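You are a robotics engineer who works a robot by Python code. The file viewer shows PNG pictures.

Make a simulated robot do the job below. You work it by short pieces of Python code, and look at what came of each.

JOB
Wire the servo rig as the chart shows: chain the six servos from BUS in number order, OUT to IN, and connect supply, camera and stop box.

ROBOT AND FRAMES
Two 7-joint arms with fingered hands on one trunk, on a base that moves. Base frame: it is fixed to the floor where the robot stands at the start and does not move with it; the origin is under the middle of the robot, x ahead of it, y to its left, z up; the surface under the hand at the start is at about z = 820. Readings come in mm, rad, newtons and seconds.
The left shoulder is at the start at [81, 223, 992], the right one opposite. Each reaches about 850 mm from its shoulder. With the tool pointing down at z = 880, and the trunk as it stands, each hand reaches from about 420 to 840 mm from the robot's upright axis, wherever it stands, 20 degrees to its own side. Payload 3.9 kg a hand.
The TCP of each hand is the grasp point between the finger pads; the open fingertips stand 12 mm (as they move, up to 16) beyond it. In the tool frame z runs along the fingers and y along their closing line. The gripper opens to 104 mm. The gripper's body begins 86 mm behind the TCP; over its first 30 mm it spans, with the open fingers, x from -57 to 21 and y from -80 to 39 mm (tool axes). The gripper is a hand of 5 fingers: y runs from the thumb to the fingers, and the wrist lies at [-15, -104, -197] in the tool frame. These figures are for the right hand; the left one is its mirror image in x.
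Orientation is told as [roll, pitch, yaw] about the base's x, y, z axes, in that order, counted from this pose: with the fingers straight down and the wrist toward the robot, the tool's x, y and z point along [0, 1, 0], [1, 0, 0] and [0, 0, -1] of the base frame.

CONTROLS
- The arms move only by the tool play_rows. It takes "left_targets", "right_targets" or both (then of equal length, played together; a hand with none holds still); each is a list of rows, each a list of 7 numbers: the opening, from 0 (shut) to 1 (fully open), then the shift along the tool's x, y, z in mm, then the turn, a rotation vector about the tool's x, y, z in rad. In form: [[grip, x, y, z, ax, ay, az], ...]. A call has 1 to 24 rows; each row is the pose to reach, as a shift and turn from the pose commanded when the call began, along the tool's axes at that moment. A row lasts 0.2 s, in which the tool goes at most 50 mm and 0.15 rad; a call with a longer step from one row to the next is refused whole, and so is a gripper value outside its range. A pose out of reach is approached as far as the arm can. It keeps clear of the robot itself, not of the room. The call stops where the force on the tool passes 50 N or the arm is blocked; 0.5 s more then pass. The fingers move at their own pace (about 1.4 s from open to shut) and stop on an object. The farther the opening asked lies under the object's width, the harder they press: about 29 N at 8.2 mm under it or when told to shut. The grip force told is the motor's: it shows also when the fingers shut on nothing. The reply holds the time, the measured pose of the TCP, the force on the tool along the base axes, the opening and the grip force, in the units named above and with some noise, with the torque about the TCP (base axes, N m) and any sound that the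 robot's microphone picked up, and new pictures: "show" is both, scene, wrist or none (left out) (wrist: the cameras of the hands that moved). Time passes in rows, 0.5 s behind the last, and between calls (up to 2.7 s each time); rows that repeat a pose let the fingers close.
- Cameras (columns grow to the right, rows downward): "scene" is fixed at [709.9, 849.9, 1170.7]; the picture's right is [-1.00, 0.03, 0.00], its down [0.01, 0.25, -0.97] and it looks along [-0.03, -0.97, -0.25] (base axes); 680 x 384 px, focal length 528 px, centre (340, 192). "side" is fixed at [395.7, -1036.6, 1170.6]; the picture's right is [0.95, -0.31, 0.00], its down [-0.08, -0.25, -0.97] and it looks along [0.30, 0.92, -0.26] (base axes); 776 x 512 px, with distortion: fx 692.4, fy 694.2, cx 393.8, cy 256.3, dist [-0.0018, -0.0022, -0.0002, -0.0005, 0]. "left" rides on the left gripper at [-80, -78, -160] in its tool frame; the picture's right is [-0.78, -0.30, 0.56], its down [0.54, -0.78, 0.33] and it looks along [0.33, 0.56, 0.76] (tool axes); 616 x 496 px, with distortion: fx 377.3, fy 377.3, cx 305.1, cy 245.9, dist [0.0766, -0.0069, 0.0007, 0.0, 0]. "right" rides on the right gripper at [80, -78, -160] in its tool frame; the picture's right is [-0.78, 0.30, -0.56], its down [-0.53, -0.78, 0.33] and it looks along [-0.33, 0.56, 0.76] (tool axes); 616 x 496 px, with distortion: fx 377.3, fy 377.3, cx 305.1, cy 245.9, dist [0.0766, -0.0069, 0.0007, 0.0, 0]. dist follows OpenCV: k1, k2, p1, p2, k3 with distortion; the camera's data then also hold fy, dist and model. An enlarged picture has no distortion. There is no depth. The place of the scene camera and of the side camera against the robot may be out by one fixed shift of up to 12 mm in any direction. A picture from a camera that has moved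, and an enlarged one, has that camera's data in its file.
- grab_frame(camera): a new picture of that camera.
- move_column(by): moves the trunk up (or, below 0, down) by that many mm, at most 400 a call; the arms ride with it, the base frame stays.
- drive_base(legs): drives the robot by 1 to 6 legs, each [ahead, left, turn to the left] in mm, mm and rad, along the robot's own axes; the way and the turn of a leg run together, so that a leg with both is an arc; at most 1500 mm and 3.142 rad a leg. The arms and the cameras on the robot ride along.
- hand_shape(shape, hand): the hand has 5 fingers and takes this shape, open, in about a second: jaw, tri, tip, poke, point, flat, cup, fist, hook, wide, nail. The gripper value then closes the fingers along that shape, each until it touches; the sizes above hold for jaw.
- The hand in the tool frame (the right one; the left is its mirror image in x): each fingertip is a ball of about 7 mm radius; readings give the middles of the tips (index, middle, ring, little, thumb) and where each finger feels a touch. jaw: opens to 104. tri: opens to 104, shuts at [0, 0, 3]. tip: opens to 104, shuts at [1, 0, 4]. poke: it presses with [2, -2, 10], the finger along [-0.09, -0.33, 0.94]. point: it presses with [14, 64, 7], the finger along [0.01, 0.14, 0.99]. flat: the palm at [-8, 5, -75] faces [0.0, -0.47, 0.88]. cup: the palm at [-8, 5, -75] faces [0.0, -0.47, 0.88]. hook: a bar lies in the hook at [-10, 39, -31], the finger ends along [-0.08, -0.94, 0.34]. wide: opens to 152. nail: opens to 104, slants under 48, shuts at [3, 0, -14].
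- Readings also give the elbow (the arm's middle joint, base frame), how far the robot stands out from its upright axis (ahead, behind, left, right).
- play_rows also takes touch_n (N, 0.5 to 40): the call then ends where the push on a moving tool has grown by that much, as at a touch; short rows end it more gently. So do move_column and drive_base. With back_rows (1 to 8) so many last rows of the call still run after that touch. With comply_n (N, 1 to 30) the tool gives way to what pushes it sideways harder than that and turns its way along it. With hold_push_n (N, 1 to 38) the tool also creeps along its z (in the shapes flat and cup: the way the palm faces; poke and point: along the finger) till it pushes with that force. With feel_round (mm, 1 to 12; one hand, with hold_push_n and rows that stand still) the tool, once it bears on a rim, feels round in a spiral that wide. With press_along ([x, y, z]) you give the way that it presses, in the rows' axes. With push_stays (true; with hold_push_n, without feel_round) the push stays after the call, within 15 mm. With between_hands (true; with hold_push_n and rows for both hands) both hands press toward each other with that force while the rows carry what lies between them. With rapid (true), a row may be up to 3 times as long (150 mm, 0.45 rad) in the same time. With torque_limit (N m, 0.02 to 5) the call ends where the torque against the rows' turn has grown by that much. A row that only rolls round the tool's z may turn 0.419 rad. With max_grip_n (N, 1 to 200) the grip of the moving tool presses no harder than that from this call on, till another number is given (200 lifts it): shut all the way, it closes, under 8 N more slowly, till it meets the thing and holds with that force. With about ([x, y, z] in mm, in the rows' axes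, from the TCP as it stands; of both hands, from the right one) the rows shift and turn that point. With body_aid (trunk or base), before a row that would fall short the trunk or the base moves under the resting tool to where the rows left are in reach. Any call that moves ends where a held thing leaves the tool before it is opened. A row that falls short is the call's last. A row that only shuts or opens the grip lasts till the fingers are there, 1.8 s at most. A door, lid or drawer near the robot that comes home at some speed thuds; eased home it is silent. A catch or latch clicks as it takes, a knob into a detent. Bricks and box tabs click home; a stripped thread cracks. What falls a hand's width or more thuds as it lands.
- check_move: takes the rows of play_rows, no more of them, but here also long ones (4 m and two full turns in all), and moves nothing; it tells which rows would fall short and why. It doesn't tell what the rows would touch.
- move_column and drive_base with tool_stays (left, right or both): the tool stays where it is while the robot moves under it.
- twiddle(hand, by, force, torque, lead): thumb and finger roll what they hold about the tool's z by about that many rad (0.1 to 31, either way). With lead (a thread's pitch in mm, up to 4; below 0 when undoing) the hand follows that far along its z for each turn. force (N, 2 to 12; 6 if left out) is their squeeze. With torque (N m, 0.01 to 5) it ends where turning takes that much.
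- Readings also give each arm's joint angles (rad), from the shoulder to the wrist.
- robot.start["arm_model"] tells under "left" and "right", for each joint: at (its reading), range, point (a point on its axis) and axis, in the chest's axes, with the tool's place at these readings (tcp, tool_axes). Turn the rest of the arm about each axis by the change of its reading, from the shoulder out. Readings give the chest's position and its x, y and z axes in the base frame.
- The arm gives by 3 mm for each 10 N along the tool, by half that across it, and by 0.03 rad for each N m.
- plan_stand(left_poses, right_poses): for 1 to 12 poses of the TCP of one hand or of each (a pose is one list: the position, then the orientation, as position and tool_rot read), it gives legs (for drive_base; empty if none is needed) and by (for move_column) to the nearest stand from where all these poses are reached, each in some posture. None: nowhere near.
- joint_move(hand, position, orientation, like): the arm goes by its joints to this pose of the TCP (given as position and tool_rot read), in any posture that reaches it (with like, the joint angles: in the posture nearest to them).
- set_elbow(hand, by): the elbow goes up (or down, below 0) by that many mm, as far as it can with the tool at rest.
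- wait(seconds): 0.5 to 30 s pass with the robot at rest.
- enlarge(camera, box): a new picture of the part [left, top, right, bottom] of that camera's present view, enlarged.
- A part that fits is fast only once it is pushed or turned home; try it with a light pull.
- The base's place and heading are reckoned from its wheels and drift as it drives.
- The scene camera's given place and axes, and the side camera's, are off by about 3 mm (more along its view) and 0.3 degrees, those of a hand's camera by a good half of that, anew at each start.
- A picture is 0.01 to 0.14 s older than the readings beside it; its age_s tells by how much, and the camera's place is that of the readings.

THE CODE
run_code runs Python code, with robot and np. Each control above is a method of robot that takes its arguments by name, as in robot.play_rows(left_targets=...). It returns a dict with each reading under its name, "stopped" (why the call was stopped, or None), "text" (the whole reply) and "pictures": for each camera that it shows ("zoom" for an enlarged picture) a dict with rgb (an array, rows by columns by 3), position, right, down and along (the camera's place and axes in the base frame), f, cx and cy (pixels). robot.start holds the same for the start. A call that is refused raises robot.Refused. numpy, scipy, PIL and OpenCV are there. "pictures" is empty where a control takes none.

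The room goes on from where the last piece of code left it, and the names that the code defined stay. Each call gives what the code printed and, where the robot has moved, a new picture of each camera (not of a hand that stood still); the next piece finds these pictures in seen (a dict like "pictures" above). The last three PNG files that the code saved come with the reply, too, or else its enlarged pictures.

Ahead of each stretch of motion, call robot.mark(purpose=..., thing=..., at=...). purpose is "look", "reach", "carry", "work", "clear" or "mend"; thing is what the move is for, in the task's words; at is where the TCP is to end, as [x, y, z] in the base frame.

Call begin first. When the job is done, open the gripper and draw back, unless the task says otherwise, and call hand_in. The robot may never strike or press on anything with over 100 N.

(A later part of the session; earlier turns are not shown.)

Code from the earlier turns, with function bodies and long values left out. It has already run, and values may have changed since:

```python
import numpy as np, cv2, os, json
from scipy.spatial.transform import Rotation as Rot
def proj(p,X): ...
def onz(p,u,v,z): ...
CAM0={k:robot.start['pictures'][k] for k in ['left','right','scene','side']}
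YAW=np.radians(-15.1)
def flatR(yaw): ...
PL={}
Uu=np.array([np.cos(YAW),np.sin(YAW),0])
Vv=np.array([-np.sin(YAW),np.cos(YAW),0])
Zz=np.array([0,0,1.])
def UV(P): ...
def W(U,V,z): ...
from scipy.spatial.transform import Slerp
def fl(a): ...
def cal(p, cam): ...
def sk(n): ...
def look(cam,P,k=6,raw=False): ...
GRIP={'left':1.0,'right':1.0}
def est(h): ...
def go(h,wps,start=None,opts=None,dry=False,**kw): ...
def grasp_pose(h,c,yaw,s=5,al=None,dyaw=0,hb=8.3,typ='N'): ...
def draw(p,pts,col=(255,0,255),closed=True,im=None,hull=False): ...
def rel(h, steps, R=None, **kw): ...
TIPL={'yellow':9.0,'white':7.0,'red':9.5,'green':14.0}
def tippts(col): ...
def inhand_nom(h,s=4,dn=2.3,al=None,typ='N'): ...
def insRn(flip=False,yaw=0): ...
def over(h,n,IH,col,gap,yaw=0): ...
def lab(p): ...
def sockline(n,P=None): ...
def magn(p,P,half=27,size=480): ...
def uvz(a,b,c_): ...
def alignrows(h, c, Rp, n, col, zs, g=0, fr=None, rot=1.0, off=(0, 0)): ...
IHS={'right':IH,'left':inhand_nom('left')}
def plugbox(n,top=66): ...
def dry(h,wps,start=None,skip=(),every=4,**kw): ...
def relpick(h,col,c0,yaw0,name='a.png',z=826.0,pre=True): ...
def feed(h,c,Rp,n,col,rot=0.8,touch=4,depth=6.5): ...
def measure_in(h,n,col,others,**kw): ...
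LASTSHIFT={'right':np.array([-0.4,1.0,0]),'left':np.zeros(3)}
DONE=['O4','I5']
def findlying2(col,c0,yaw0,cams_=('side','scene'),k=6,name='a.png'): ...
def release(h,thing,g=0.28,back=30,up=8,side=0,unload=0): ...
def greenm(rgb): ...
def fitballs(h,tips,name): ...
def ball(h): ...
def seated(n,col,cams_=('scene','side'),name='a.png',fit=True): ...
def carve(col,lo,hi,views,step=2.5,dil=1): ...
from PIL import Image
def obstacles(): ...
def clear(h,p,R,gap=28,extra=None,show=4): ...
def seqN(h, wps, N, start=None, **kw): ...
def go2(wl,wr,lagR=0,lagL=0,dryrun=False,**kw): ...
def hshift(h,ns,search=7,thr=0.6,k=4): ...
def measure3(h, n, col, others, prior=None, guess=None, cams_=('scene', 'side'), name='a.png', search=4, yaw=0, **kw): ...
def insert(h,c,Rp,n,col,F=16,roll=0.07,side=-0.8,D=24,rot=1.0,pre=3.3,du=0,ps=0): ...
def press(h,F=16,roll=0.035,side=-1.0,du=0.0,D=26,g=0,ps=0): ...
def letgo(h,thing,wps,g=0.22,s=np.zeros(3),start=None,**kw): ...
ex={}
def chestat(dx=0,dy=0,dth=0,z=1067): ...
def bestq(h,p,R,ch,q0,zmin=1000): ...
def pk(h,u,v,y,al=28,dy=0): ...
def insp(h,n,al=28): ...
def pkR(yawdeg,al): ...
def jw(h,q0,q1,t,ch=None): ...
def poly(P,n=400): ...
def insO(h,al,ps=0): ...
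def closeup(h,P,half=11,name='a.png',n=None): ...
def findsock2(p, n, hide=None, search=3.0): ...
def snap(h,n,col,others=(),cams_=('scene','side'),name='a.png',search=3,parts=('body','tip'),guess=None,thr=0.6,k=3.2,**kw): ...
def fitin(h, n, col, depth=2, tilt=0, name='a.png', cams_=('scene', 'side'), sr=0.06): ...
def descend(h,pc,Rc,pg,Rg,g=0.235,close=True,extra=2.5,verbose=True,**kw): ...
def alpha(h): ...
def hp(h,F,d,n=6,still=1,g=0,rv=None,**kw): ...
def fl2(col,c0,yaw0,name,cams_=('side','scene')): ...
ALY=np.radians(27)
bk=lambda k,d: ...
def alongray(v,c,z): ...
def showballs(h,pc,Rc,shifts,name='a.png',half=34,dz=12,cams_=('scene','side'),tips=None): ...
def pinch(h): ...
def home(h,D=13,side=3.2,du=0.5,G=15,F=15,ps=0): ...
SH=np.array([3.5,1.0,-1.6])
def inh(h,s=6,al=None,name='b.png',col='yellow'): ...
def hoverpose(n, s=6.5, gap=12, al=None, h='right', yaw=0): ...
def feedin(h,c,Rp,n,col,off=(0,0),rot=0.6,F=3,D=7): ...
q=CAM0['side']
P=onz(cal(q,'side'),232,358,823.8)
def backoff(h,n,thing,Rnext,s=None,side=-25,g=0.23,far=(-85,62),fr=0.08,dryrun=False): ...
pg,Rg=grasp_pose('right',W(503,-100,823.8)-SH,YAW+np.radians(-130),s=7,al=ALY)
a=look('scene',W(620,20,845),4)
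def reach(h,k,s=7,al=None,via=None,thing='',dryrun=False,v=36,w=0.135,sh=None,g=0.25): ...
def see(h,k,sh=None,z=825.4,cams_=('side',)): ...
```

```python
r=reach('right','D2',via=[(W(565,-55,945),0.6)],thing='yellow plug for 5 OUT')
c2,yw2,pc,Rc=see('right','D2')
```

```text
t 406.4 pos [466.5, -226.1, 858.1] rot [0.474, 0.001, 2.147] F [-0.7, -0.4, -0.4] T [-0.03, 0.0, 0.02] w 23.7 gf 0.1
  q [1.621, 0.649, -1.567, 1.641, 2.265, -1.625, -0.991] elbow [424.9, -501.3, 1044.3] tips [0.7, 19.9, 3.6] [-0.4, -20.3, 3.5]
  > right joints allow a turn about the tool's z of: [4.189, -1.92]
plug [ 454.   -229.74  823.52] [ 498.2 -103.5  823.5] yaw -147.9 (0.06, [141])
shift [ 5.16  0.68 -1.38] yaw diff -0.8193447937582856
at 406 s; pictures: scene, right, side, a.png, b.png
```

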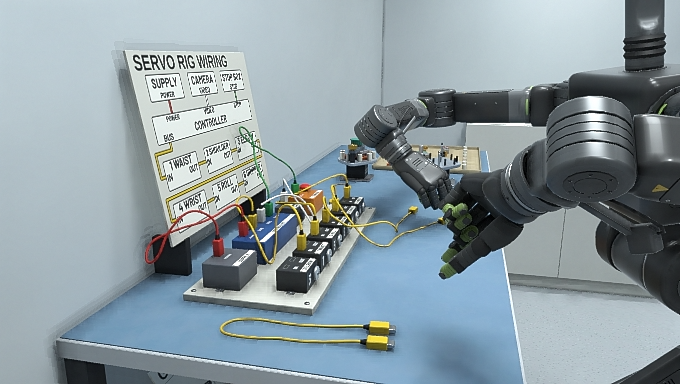

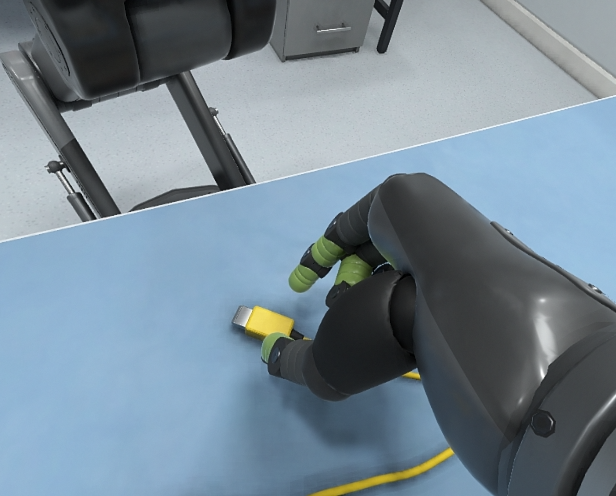

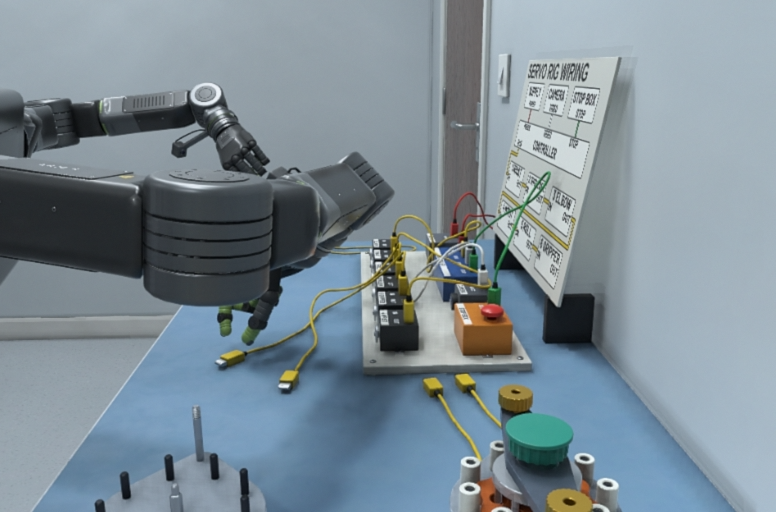

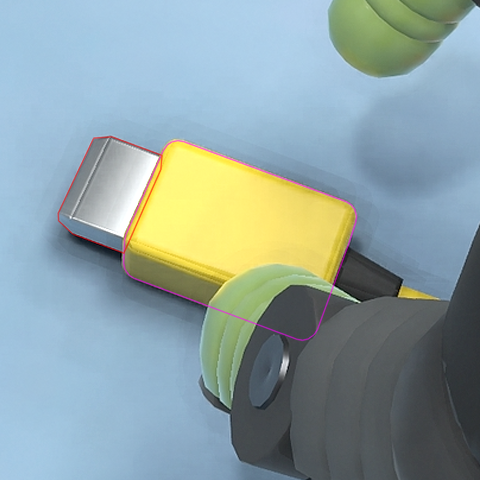

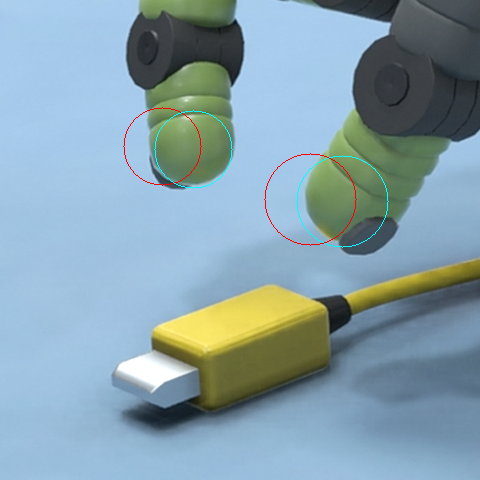

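```python
pg2,Rg2=grasp_pose('right',c2+flatR(yw2)[:,1]*0.3,yw2,s=6,al=ALY);print(pg2-pc)
r=descend('right',pc,Rc,pg2,Rg2,g=0.23,max_grip_n=12)
inh('right')
def hoverpose(n,s=6.5,gap=12,al=None,h='right',yaw=0,rz=-1.0):
    ih=inhand_nom(h,s=s,dn=5.6,al=al or ALY);ih=(ih[0],Rot.from_rotvec(np.radians([0.5,0,rz])).as_matrix()@ih[1])
    p,R=over(h,n,ih,'yellow',gap,yaw=yaw);return p-LASTSHIFT[h],R
pi_,Ri=hoverpose('O5',s=6.7,gap=13);pi_=pi_+uvz(-1,0,0)
pR,RR=est('right');SL=Slerp([0,1],Rot.from_matrix([RR,Ri]))
wr=[(pR+uvz(3,3,30),RR,0),(W(535,10,915),SL(0.4).as_matrix(),0),(W(620,130,945),SL(0.88).as_matrix(),0),(pi_+uvz(-24,2,30),Ri,0),(pi_+uvz(0,0,8),Ri,0),(pi_,Ri,0)]
seq=dry('right',wr,v=30,w=0.125,every=3)
```

```text
[ -0.6   -2.05 -26.1 ]
t 410.5 pos [465.5, -226.1, 834.2] rot [0.474, 0.0, 2.138] F [-0.1, 0.9, 0.0] T [0.05, 0.03, 0.01] w 11.8 gf 12.3
  q [1.573, 0.653, -1.576, 1.634, 2.225, -1.6, -1.014] elbow [420.6, -500.2, 1026.8] tips [1.3, 13.1, 4.1] [0.4, -11.7, 2.3]
  > right_touch: [[1.6, 8.7, 3.9], -, -, -, [1.2, -7.6, 3.4]]
  > right joints allow a turn about the tool's z of: [4.189, -1.92]
  > a touch in row 9; it went on from row 12
in hand [ 3.98  1.12 11.53] [ 5.73 13.21 -0.84] (0.03, [105])
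pinch s,w,n 5.3 1.8 3.8 alpha 26.7
19 rows; every row is in reach
0 [ 466. -226.  842.] [ 1.58  0.65 -1.57  1.62  2.24 -1.61 -1.01] m 0.39 el [ 424. -497. 1036.] err 0.0 0.0
3 [ 487. -190.  883.] [ 1.69  0.65 -1.51  1.74  2.15 -1.45 -0.88] m 0.55 el [ 425. -498. 1065.] err 0.0 0.0
6 [ 516. -142.  908.] [ 1.79  0.64 -1.51  1.9   1.89 -1.21 -0.65] m 0.61 el [ 427. -493. 1093.] err 0.0 0.0
9 [558. -98. 925.] [ 1.87  0.56 -1.56  2.    1.48 -1.03 -0.33] m 0.52 el [ 437. -473. 1115.] err 0.0 0.0
12 [607. -57. 938.] [ 1.87  0.43 -1.63  2.01  0.94 -1.02  0.04] m 0.5 el [ 455. -435. 1118.] err 0.0 0.0
15 [678. -44. 942.] [ 1.78  0.34 -1.69  1.9   0.43 -1.07  0.24] m 0.62 el [ 468. -406. 1088.] err 0.0 0.0
18 [719. -56. 911.] [ 1.69  0.34 -1.73  1.78  0.27 -0.97  0.26] m 0.74 el [ 468. -407. 1061.] err 0.0 0.0
clear [('plugI5', 7.1, 18, [1, 15, 2]), ('plugI2', 13.3, 18, [1, -17, 0]), ('table', 31.4, 0, [-28, 24, -32]), ('servo5', 34.9, 18, [1, -14, 5]), ('servo2', 37.7, 18, [1, -14, 5]), ('servo1', 58.8, 18, [2, 21, -9])]
at 411 s; pictures: scene, right, side, b.png
```

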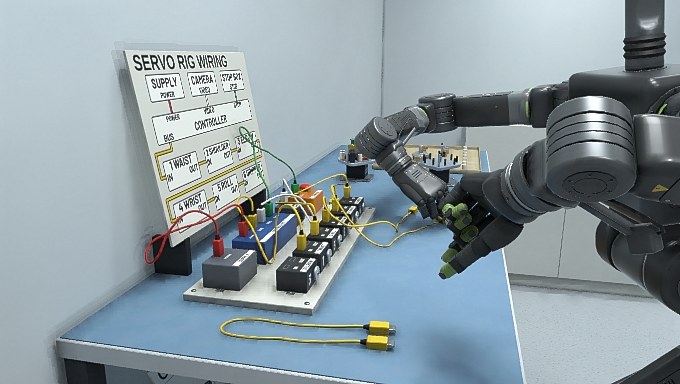

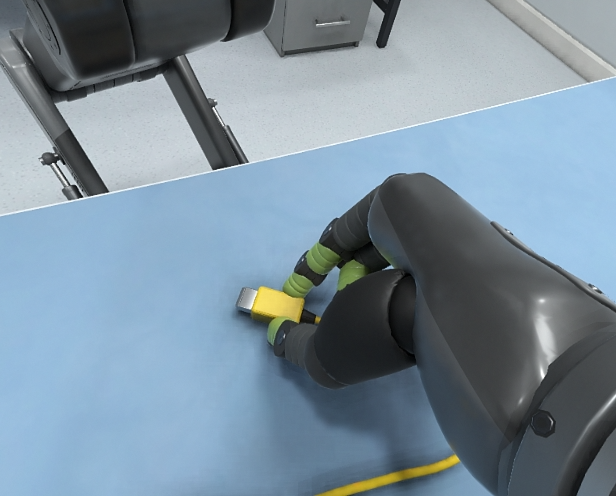

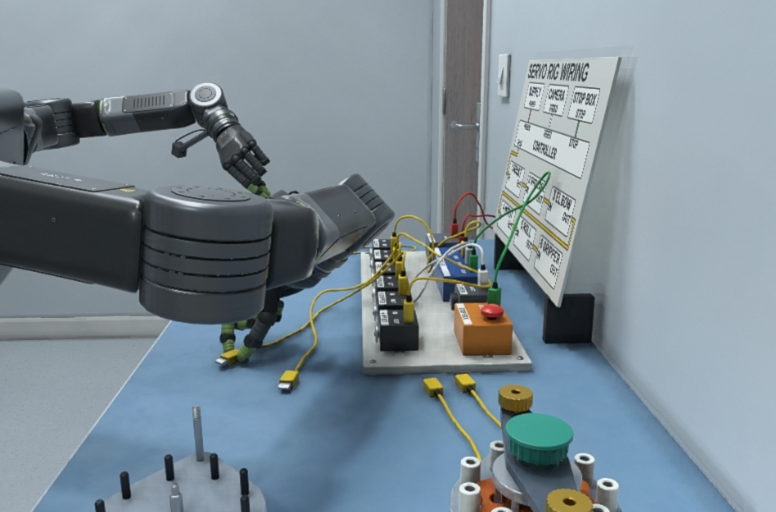

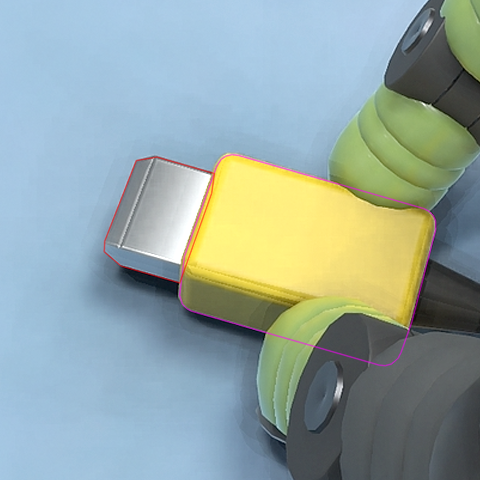

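```python
robot.mark(purpose='carry',thing='yellow plug to servo 5 OUT',at=fl(pi_-[0,0,22]))
r=go('right',wr,v=30,w=0.125)
inh('right',s=6)
c,Rp,ih,va=snap('right','O5','yellow',['O2','O1'])
a=look('scene',W(680,120,880),5);Image.fromarray(a['rgb']).save('c.png')
```

```text
t 414.7 pos [718.6, -58.4, 909.5] rot [-1.094, -0.022, 1.303] F [0.4, 0.1, 0.2] T [-0.03, -0.02, 0.03] w 11.8 gf 11.4
  q [1.676, 0.354, -1.707, 1.787, 0.272, -0.984, 0.248] elbow [467.2, -413.0, 1053.7] tips [1.9, 11.5, 3.9] [2.3, -10.4, 2.2]
  > right_touch: [[2.0, 8.6, 3.7], -, -, -, [2.2, -8.2, 2.6]]
  > right joints allow a turn about the tool's z of: [2.618, -2.269]
in hand [ 4.36 -0.35 11.54] [ 4.12 18.01 -5.09] (0.03, [115])
pinch s,w,n 5.4 0.3 4.2 alpha 21.8
anchor {'O5': (0.5, [0.2, -0.8, -1.0])} shift [ 0.4   2.45 -2.14] fit (0.15, [119, 37, 84])
tip - socket (u,v,z) [-4.87 -3.74 13.36] tilt about (u,v,z) deg [-5.83  7.18  7.78]
in hand [ 4.56  0.57 12.43] [ -2.7   19.91 -10.4 ] pinch s,n 5.7 5.2
at 423 s; pictures: scene, right, side, b.png, a.png, c.png
```

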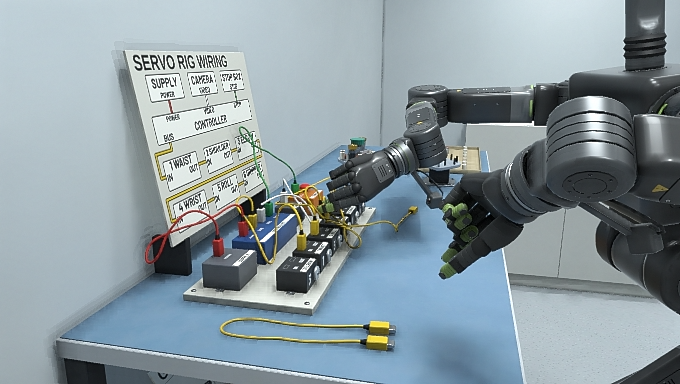

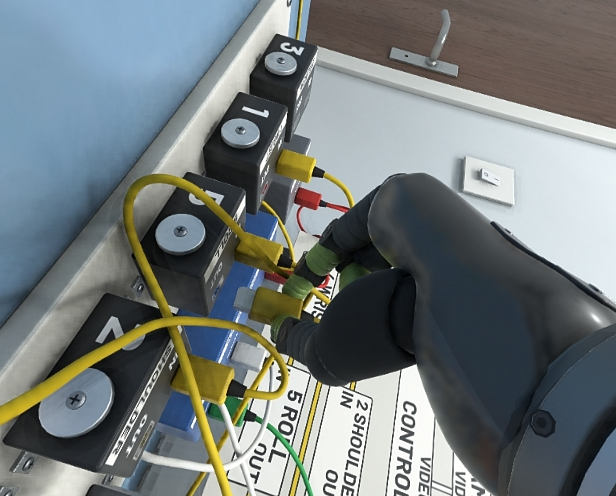

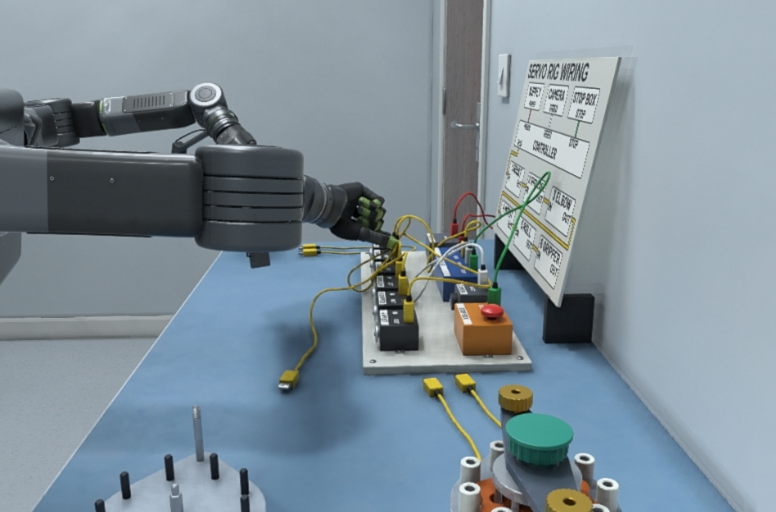

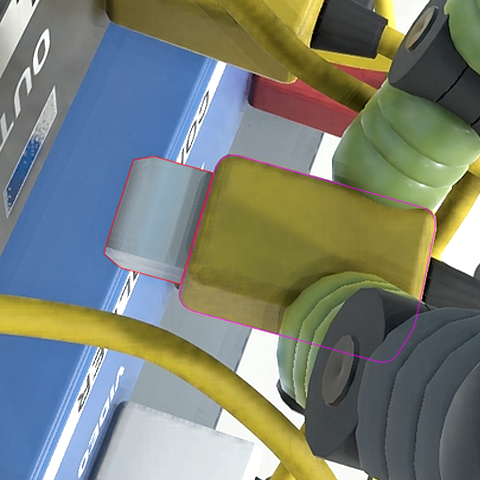

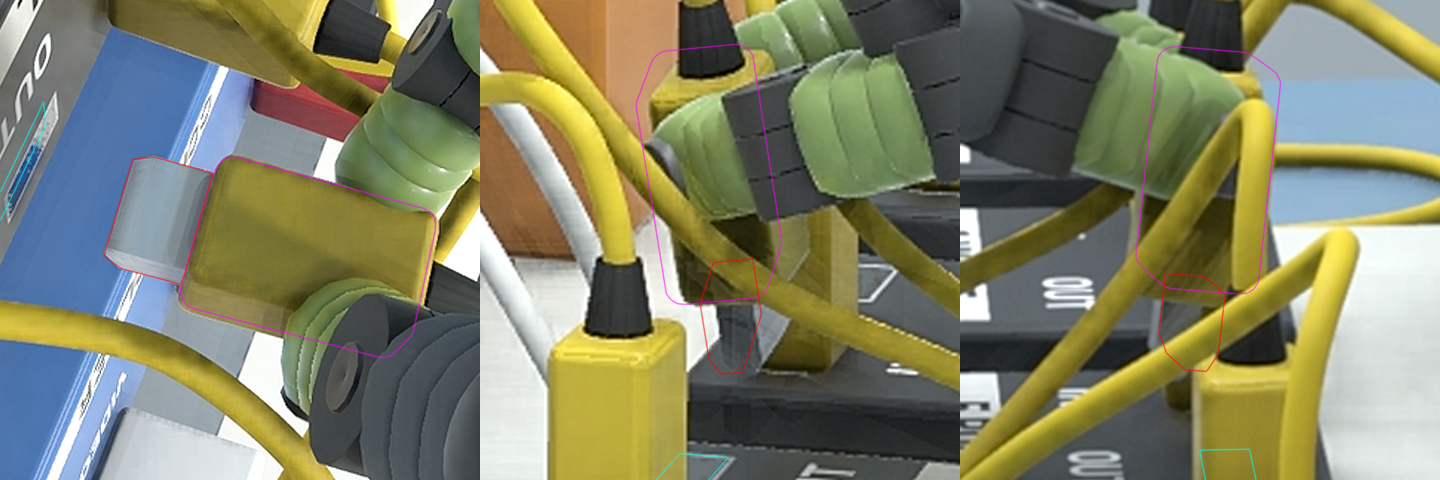

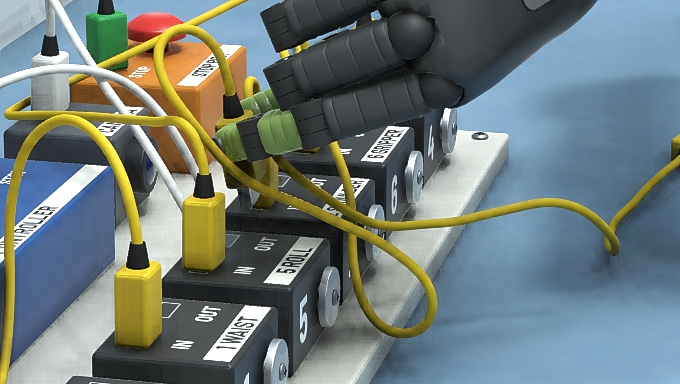

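```python
def fromrep(n,col,e,t):
    Rp=Rot.from_rotvec(uvz(*np.radians(t))).as_matrix()@insRn();tip=sk(n)+uvz(*e);return tip-Rp[:,0]*(13+TIPL[col]),Rp
c,Rp=fromrep('O5','yellow',(-5.6,-4.0,13.4),(-4,7,2.5))
r=rel('right',alignrows('right',c,Rp,'O5','yellow',[12,9.5,7,5.5],fr=[0.4,0.8],off=(0,-0.5)),max_grip_n=16)
c,Rp,ih,va=snap('right','O5','yellow',[],thr=0.45,sp=1.5,sr=0.05)
```

```text
t 429.1 pos [722.5, -55.3, 902.0] rot [-1.216, -0.097, 1.27] F [-0.3, -0.5, 0.2] T [0.02, -0.01, 0.04] w 9.2 gf 16.3
  q [1.576, 0.335, -1.71, 1.787, -0.002, -1.059, 0.349] elbow [464.5, -404.0, 1027.8] tips [4.5, 9.9, 3.9] [-4.1, -8.6, 2.1]
  > right_touch: [[2.6, 7.0, 3.5], -, -, -, [-2.7, -7.5, 2.2]]
  > right joints allow a turn about the tool's z of: [2.443, -2.269]
anchor {'O5': (0.45, [-0.8, 3.0, -1.0])} shift [ 0.4   2.45 -2.14] fit (0.31, [100, 52, 80])
tip - socket (u,v,z) [-0.74 -8.32  7.88] tilt about (u,v,z) deg [-17.19  -2.02   4.16]
in hand [ 4.71 -3.04 10.1 ] [  5.92  17.4  -22.94] pinch s,n 6.1 2.5
at 429 s; pictures: scene, right, side, a.png
```

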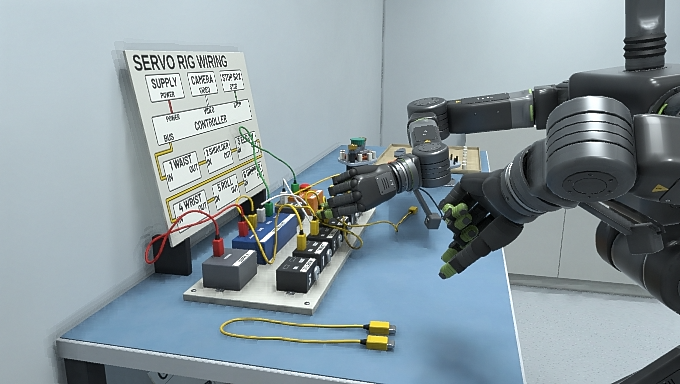

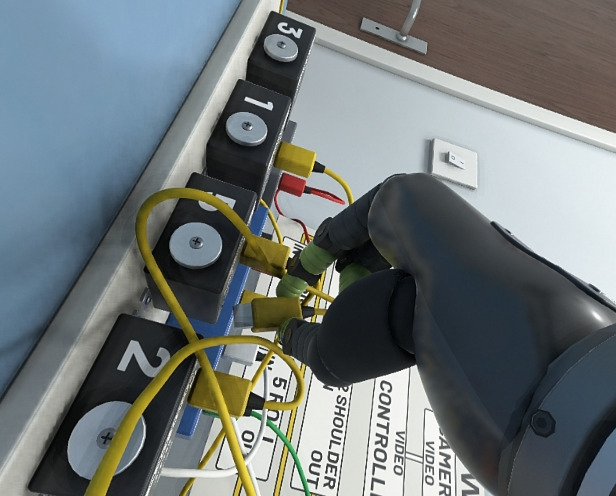

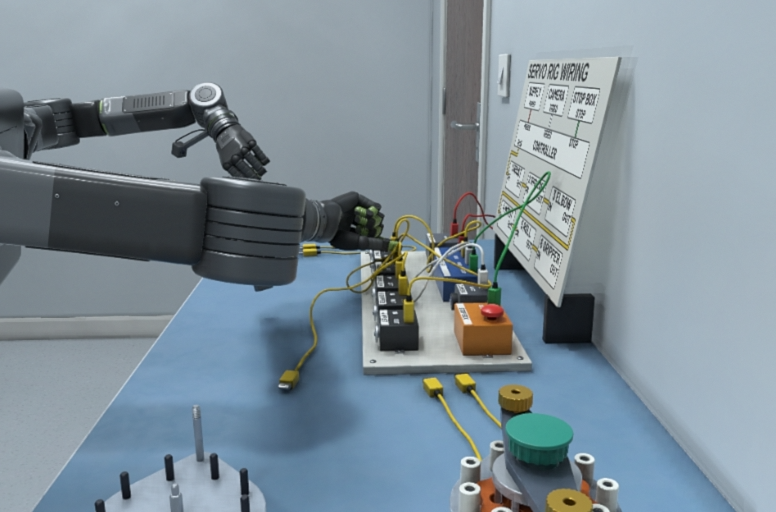

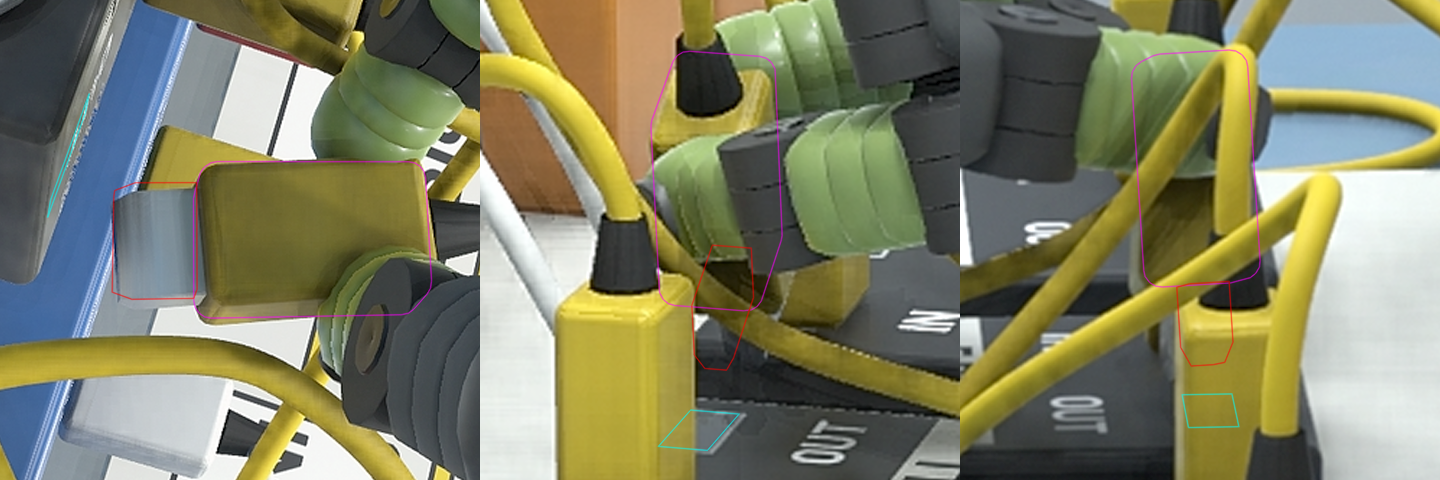

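```python
robot.mark(purpose='mend',thing='yellow plug leaning in the pinch over servo 5 OUT',at=fl(est('right')[0]))
r=rel('right',[(0,np.zeros(3))]*2,max_grip_n=8)
IHS['right']=inhand_nom('right',s=6,dn=4,al=np.radians(21));IHS['right']=(IHS['right'][0]+[0,-1,0],Rot.from_rotvec(np.radians([2,0,-7])).as_matrix()@IHS['right'][1])
c,Rp,ih,va=snap('right','O5','yellow',[],thr=0.45,cams_=('scene',),sp=1.5,sr=0.1)
```

```text
t 429.9 pos [722.6, -55.4, 901.7] rot [-1.216, -0.096, 1.27] F [0.0, -0.7, -0.6] T [0.02, 0.0, -0.03] w 8.1 gf 8.4
  q [1.576, 0.335, -1.71, 1.787, 0.0, -1.059, 0.349] elbow [464.5, -404.0, 1027.8] tips [2.1, 11.0, 3.2] [-1.8, -10.4, 3.2]
  > right_mean force: [-0.23, -0.38, -0.35]
  > right_touch: [[0.7, 7.0, 4.5], -, -, -, [-0.7, -9.0, 3.4]]
  > right joints allow a turn about the tool's z of: [2.443, -2.269]
anchor {'O5': (0.64, [-0.1, 0.8, -1.1])} shift [ 0.28  3.25 -3.21] fit (0.08, [121, 59])
tip - socket (u,v,z) [-3.41 -1.55  5.3 ] tilt about (u,v,z) deg [-4.2   2.62 -2.22]
in hand [ 5.26 -1.75  9.85] [ 5.13 22.18 -8.36] pinch s,n 5.7 2.7
at 430 s; pictures: scene, side, a.png
```

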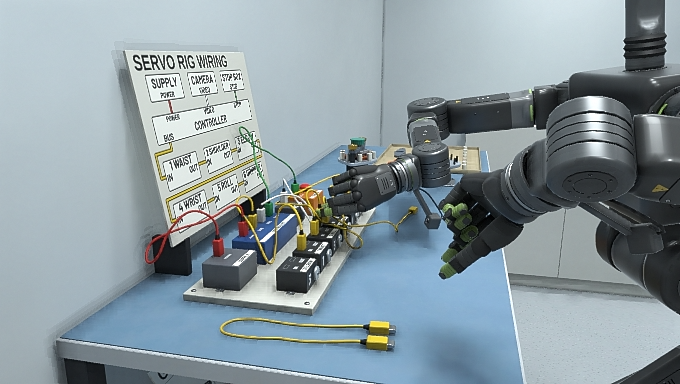

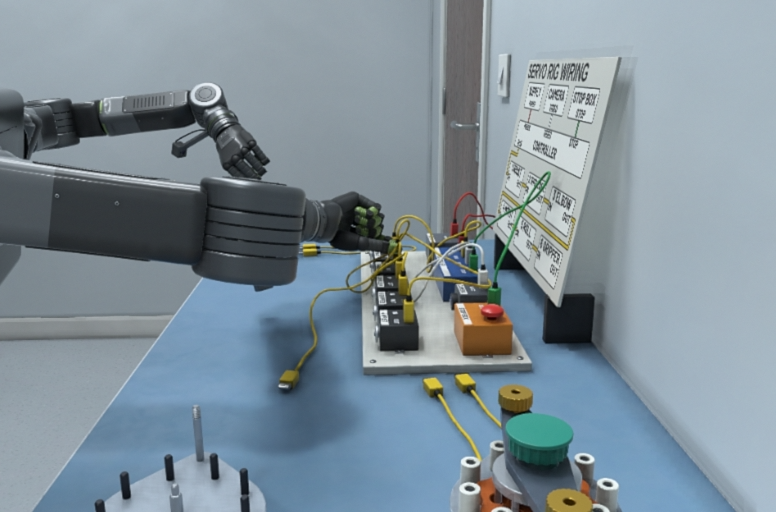

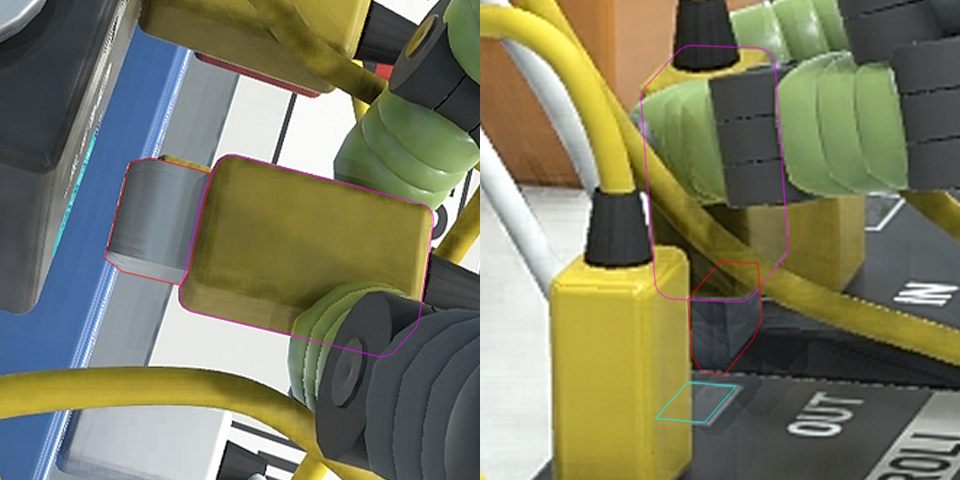

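```python
tip=c+Rp[:,0]*22
ims=[]
for cm in('right','scene','side'):
    q=look(cm,sk('O5')+Zz*5,6)
    if cm=='right': q['position']=q['position']+np.array([0.28,3.25,-3.21])
    m=magn(q,sk('O5')+Zz*5,15);im=m['rgb'].astype(float);lo,hi=np.percentile(im,1),np.percentile(im,92);im=(np.clip((im-lo)/(hi-lo),0,1)**0.7*255).astype(np.uint8)
    im2=draw(m,sockline('O5'),(0,255,255),im=im.copy())
    X=c+tippts('yellow')@Rp.T;uv=proj(m,X).reshape(-1,2);cv2.polylines(im2,[cv2.convexHull(uv.astype(np.int32))],True,(255,0,0),1)
    ims.append(cv2.addWeighted(im2,0.5,im,0.5,0))
Image.fromarray(np.hstack(ims)).save('a.png')
```

```text
at 430 s; pictures: a.png
```

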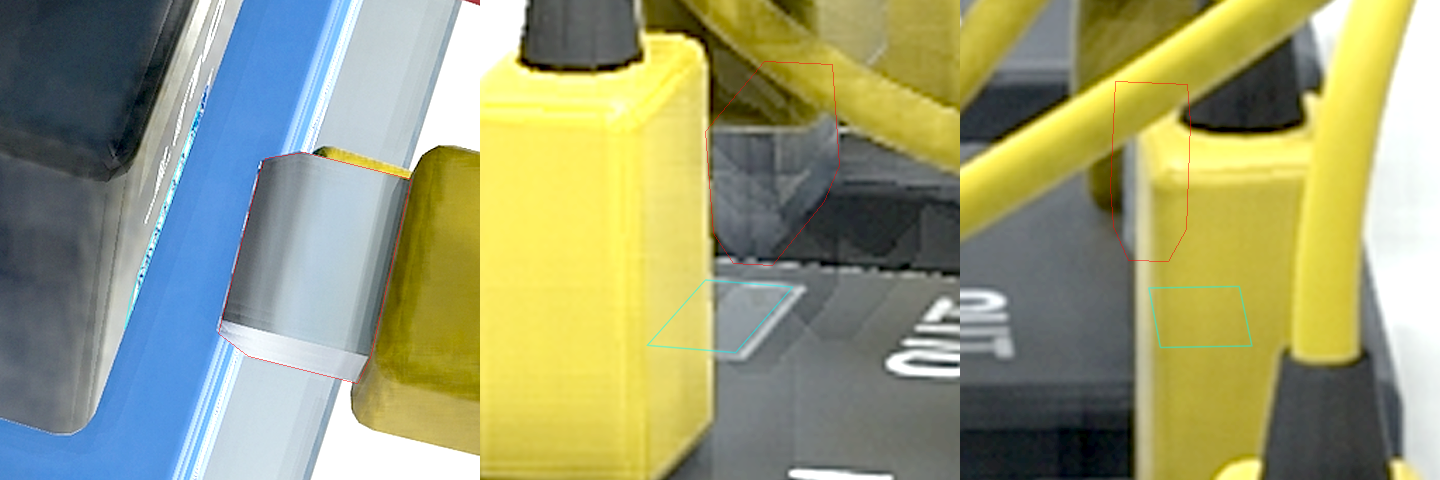

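```python
def align2(h,c,Rp,n,col,zs,fr,keep=(0,0,0),off=(0,0),g=0):
    # as alignrows, but leaves the tilt 'keep' (deg about u,v,z)
    tip=c+Rp[:,0]*(13+TIPL[col]);Rt=Rot.from_rotvec(uvz(*np.radians(keep))).as_matrix()@insRn();rv=Rot.from_matrix(Rt@Rp.T).as_rotvec()
    p,R=est(h);arm=R@IHS[h][0]+R@IHS[h][1][:,0]*(13+TIPL[col]);steps=[]
    for i,z in enumerate(zs):
        f=1.0 if i>=len(fr) else fr[i];d=sk(n)+uvz(off[0],off[1],0)-tip;d[:2]*=f;d[2]+=z
        steps.append((g,d-(Rot.from_rotvec(rv*f).apply(arm)-arm),rv*f))
    return steps
def closefit(h,n,c,Rp,shift=None,name='b.png',col='yellow'):
    ims=[];shift=LASTSHIFT[h] if shift is None else shift
    for cm in(h,'scene','side'):
        q=look(cm,sk(n)+Zz*5-(shift if cm==h else 0),6)
        if cm==h: q['position']=q['position']+shift
        m=magn(q,sk(n)+Zz*5,15);im=m['rgb'].astype(float);lo,hi=np.percentile(im,1),np.percentile(im,92);im=(np.clip((im-lo)/(hi-lo),0,1)**0.7*255).astype(np.uint8)
        im2=draw(m,sockline(n),(0,255,255),im=im.copy())
        if c is not None:
            X=c+tippts(col)@Rp.T;uv=proj(m,X).reshape(-1,2);cv2.polylines(im2,[cv2.convexHull(uv.astype(np.int32))],True,(255,0,0),1)
        ims.append(cv2.addWeighted(im2,0.5,im,0.5,0))
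    Image.fromarray(np.hstack(ims)).save(name)
robot.mark(purpose='carry',thing='yellow plug to servo 5 OUT',at=fl(est('right')[0]-[0,0,14]))
r=rel('right',align2('right',c,Rp,'O5','yellow',[4.8,3.5,2.0],[0.5,0.9],keep=(-1.5,2.6,-1),off=(0.2,0)))
c,Rp,ih,va=snap('right','O5','yellow',[],thr=0.5,cams_=('scene',),sp=1.5,sr=0.1)
closefit('right','O5',c,Rp)
```

```text
t 431.0 pos [725.8, -58.0, 897.9] rot [-1.218, -0.14, 1.293] F [-1.1, -0.9, 0.0] T [0.0, 0.03, 0.01] w 9.3 gf 8.0
  q [1.545, 0.36, -1.7, 1.782, -0.068, -1.005, 0.391] elbow [464.5, -412.6, 1013.6] tips [2.1, 11.0, 3.2] [-0.5, -10.9, 2.4]
  > right_touch: [[1.1, 7.9, 3.5], -, -, -, [-1.0, -9.7, 3.1]]
  > right joints allow a turn about the tool's z of: [2.443, -2.269]
anchor {'O5': (0.46, [0.9, -2.9, 0.1])} shift [ 0.34  2.85 -2.68] fit (0.11, [119, 44])
tip - socket (u,v,z) [-2.84 -2.34  1.54] tilt about (u,v,z) deg [-1.43  4.37  2.8 ]
in hand [ 6.51 -2.85  6.9 ] [  1.89  24.41 -10.09] pinch s,n 6.2 -0.4
at 431 s; pictures: scene, right, side, a.png, b.png
```

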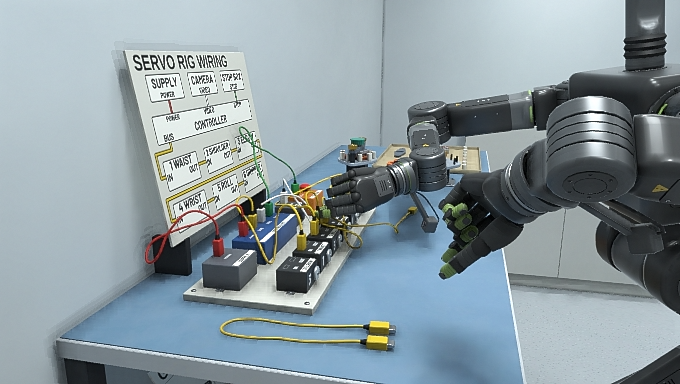

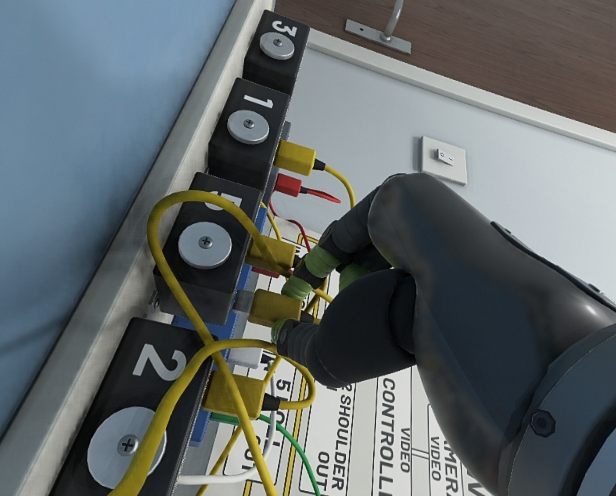

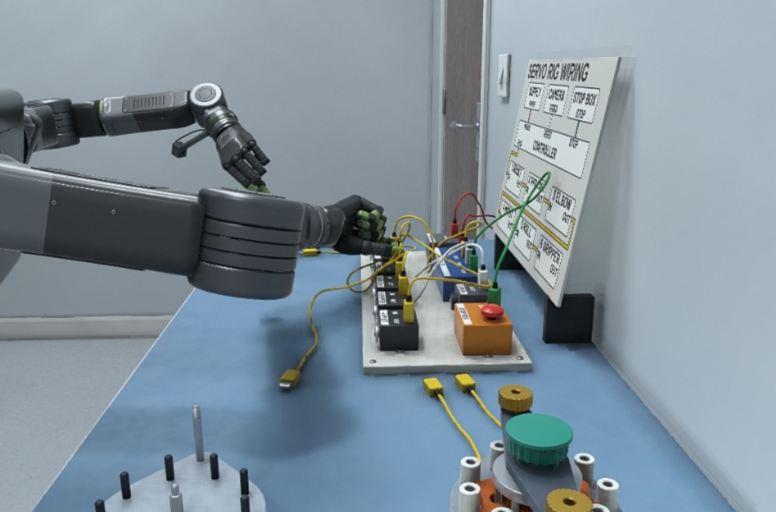

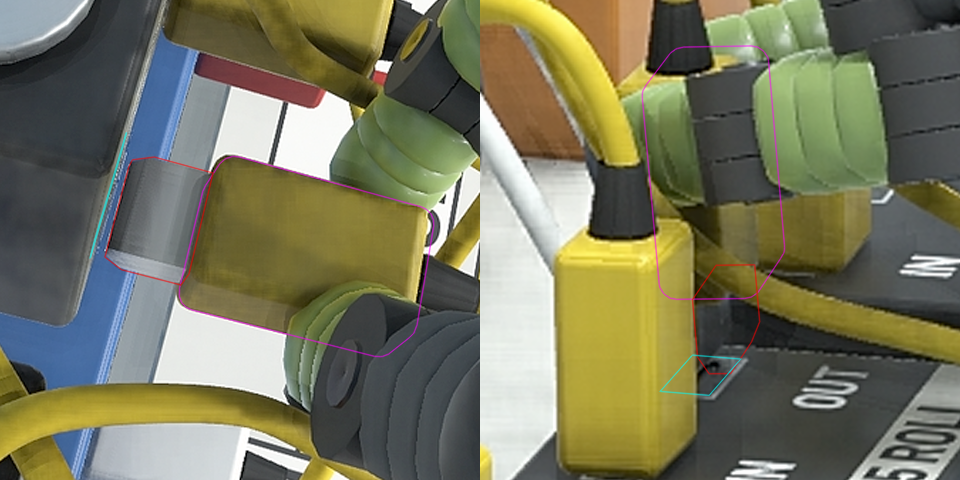

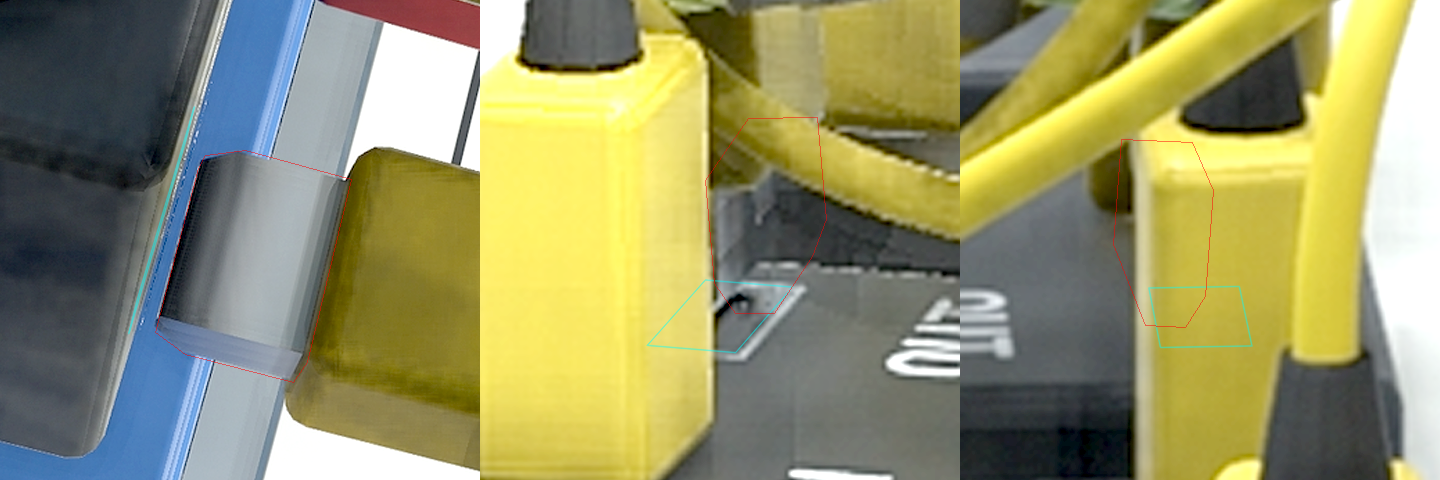

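```python
g0=fromrep('O5','yellow',(0.7,-0.7,1.6),(-1.4,3.5,0))
c,Rp,ih,va=snap('right','O5','yellow',[],thr=0.55,cams_=('scene',),guess=g0,sp=0.7,sr=0.05,sched=((1.2,0.3),(0.7,0.15),(0.5,0.12)))
closefit('right','O5',c,Rp)
```

```text
anchor {'O5': (0.46, [0.9, -2.9, 0.1])} shift [ 0.34  2.85 -2.68] fit (0.03, [122, 38])
tip - socket (u,v,z) [ 0.63 -0.92  1.47] tilt about (u,v,z) deg [-0.76  1.95 -3.21]
in hand [ 5.8  -1.72  9.35] [ 6.61 21.58 -6.54] pinch s,n 6.0 2.1
at 431 s; pictures: a.png, b.png
```

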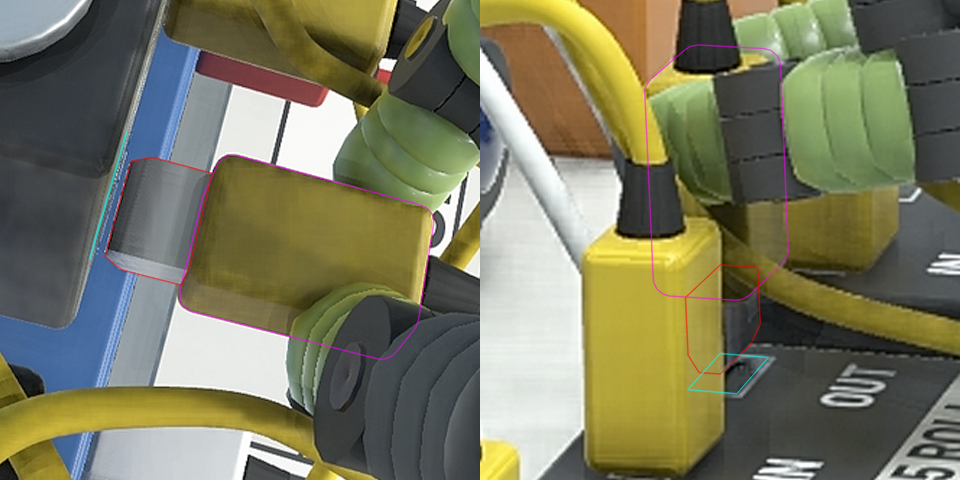

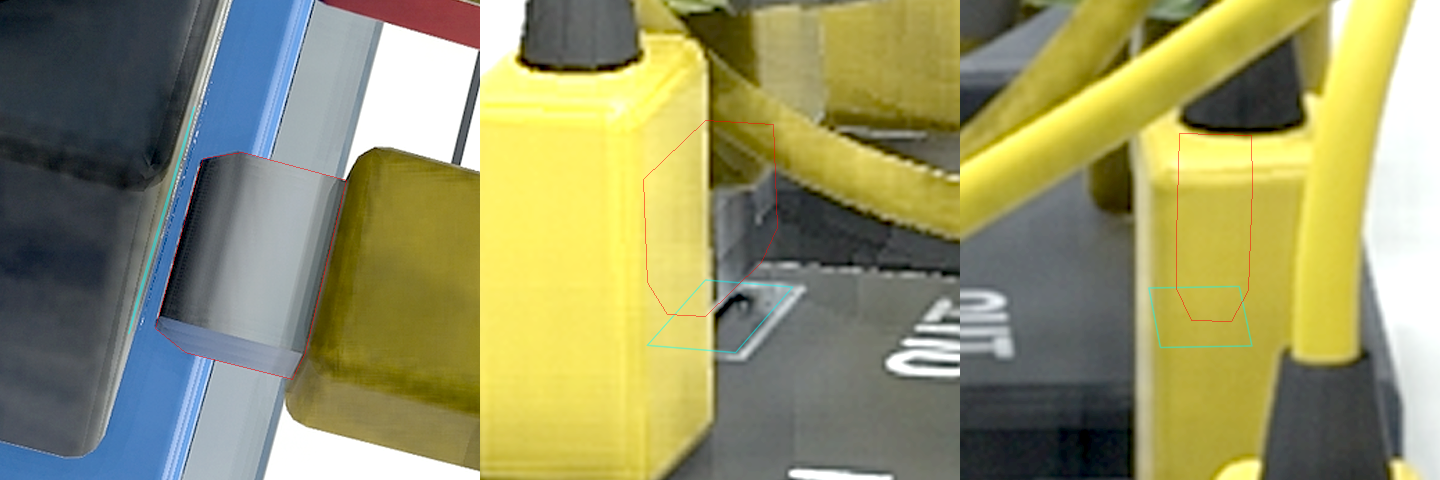

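```python
dep=feedin('right',c,Rp,'O5','yellow',off=(0.4,0.1),rot=0.4)
closeup('right',sk('O5')+Zz*10,20,'a.png','O5')
```

```text
STOPPED: stopped in row 8 (right hand): the force on the tool changed by as much as was asked; the commanded pose now lies on the row's line, as far along as the tool got
t 433.1 pos [724.0, -57.1, 895.3] rot [-1.228, -0.144, 1.316] F [-0.4, 0.7, 1.9] T [-0.04, 0.0, 0.0] w 9.4 gf 8.0
  q [1.534, 0.37, -1.703, 1.789, -0.096, -0.986, 0.394] elbow [458.3, -412.9, 1010.5] tips [2.5, 11.7, 4.6] [-2.1, -10.6, 2.4]
  > right_touch: [[0.4, 7.1, 4.2], -, -, -, [-2.0, -8.5, 2.4]]
  > right joints allow a turn about the tool's z of: [2.443, -2.269]
  > stopped in row 8 (right hand): the force on the tool changed by as much as was asked; the commanded pose now lies on the row's line, as far along as the tool got
moved uvz [-2.3  0.6 -2.3] depth about 0.8
at 433 s; pictures: scene, side, a.png
```

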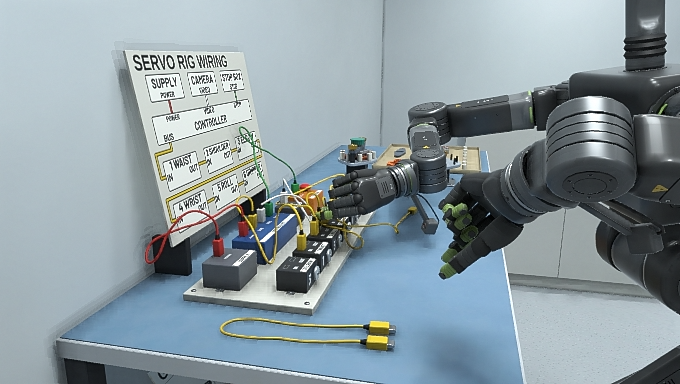

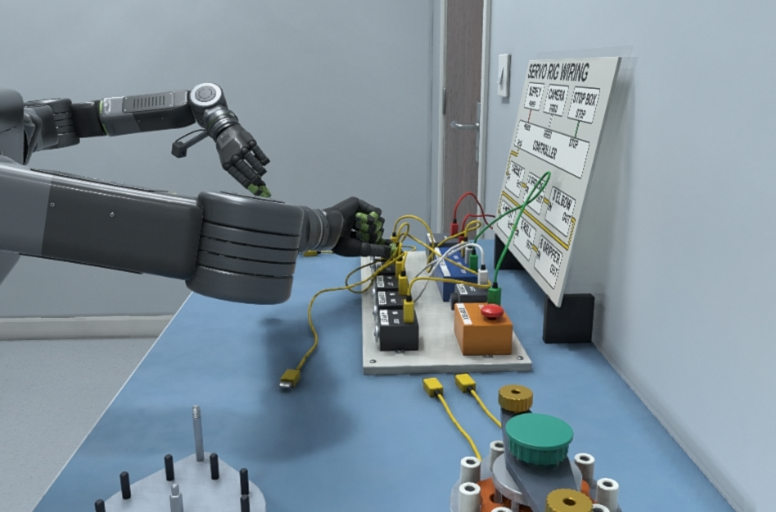

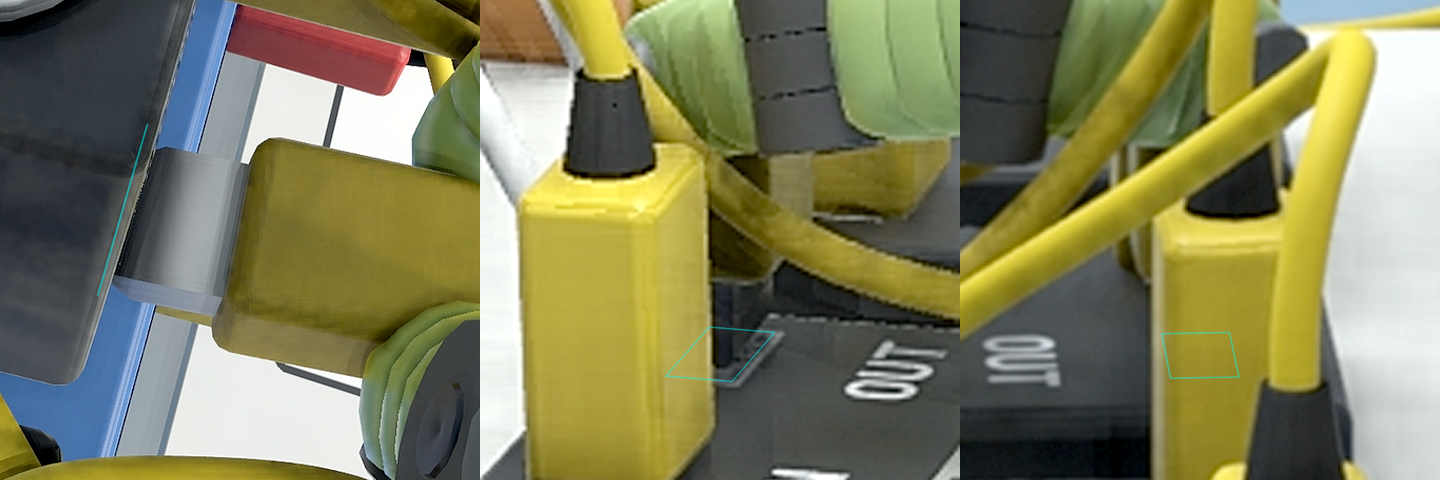

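```python
p0=est('right')[0]
r=hp('right',3.5,uvz(2.4,-0.6,0),n=5,still=1)
d=est('right')[0]-p0;print(d@Uu,d@Vv,d[2])
closeup('right',sk('O5')+Zz*10,20,'a.png','O5')
```

```text
t 434.7 pos [726.5, -56.7, 894.2] rot [-1.23, -0.144, 1.316] F [0.2, 0.7, 4.3] T [0.02, 0.0, 0.03] w 9.4 gf 8.1
  q [1.532, 0.37, -1.702, 1.78, -0.099, -0.976, 0.394] elbow [458.3, -412.9, 1010.5] tips [2.5, 11.7, 4.6] [-3.6, -10.0, 1.6]
  > right_touch: [[1.1, 7.3, 4.0], -, -, -, [-2.5, -8.4, 2.3]]
  > right joints allow a turn about the tool's z of: [2.443, -2.269]
UVz [716.2 134.5 894.2]
2.4964447865605375 0.63890777902048 -1.9284840198178017
at 435 s; pictures: scene, side, a.png
```

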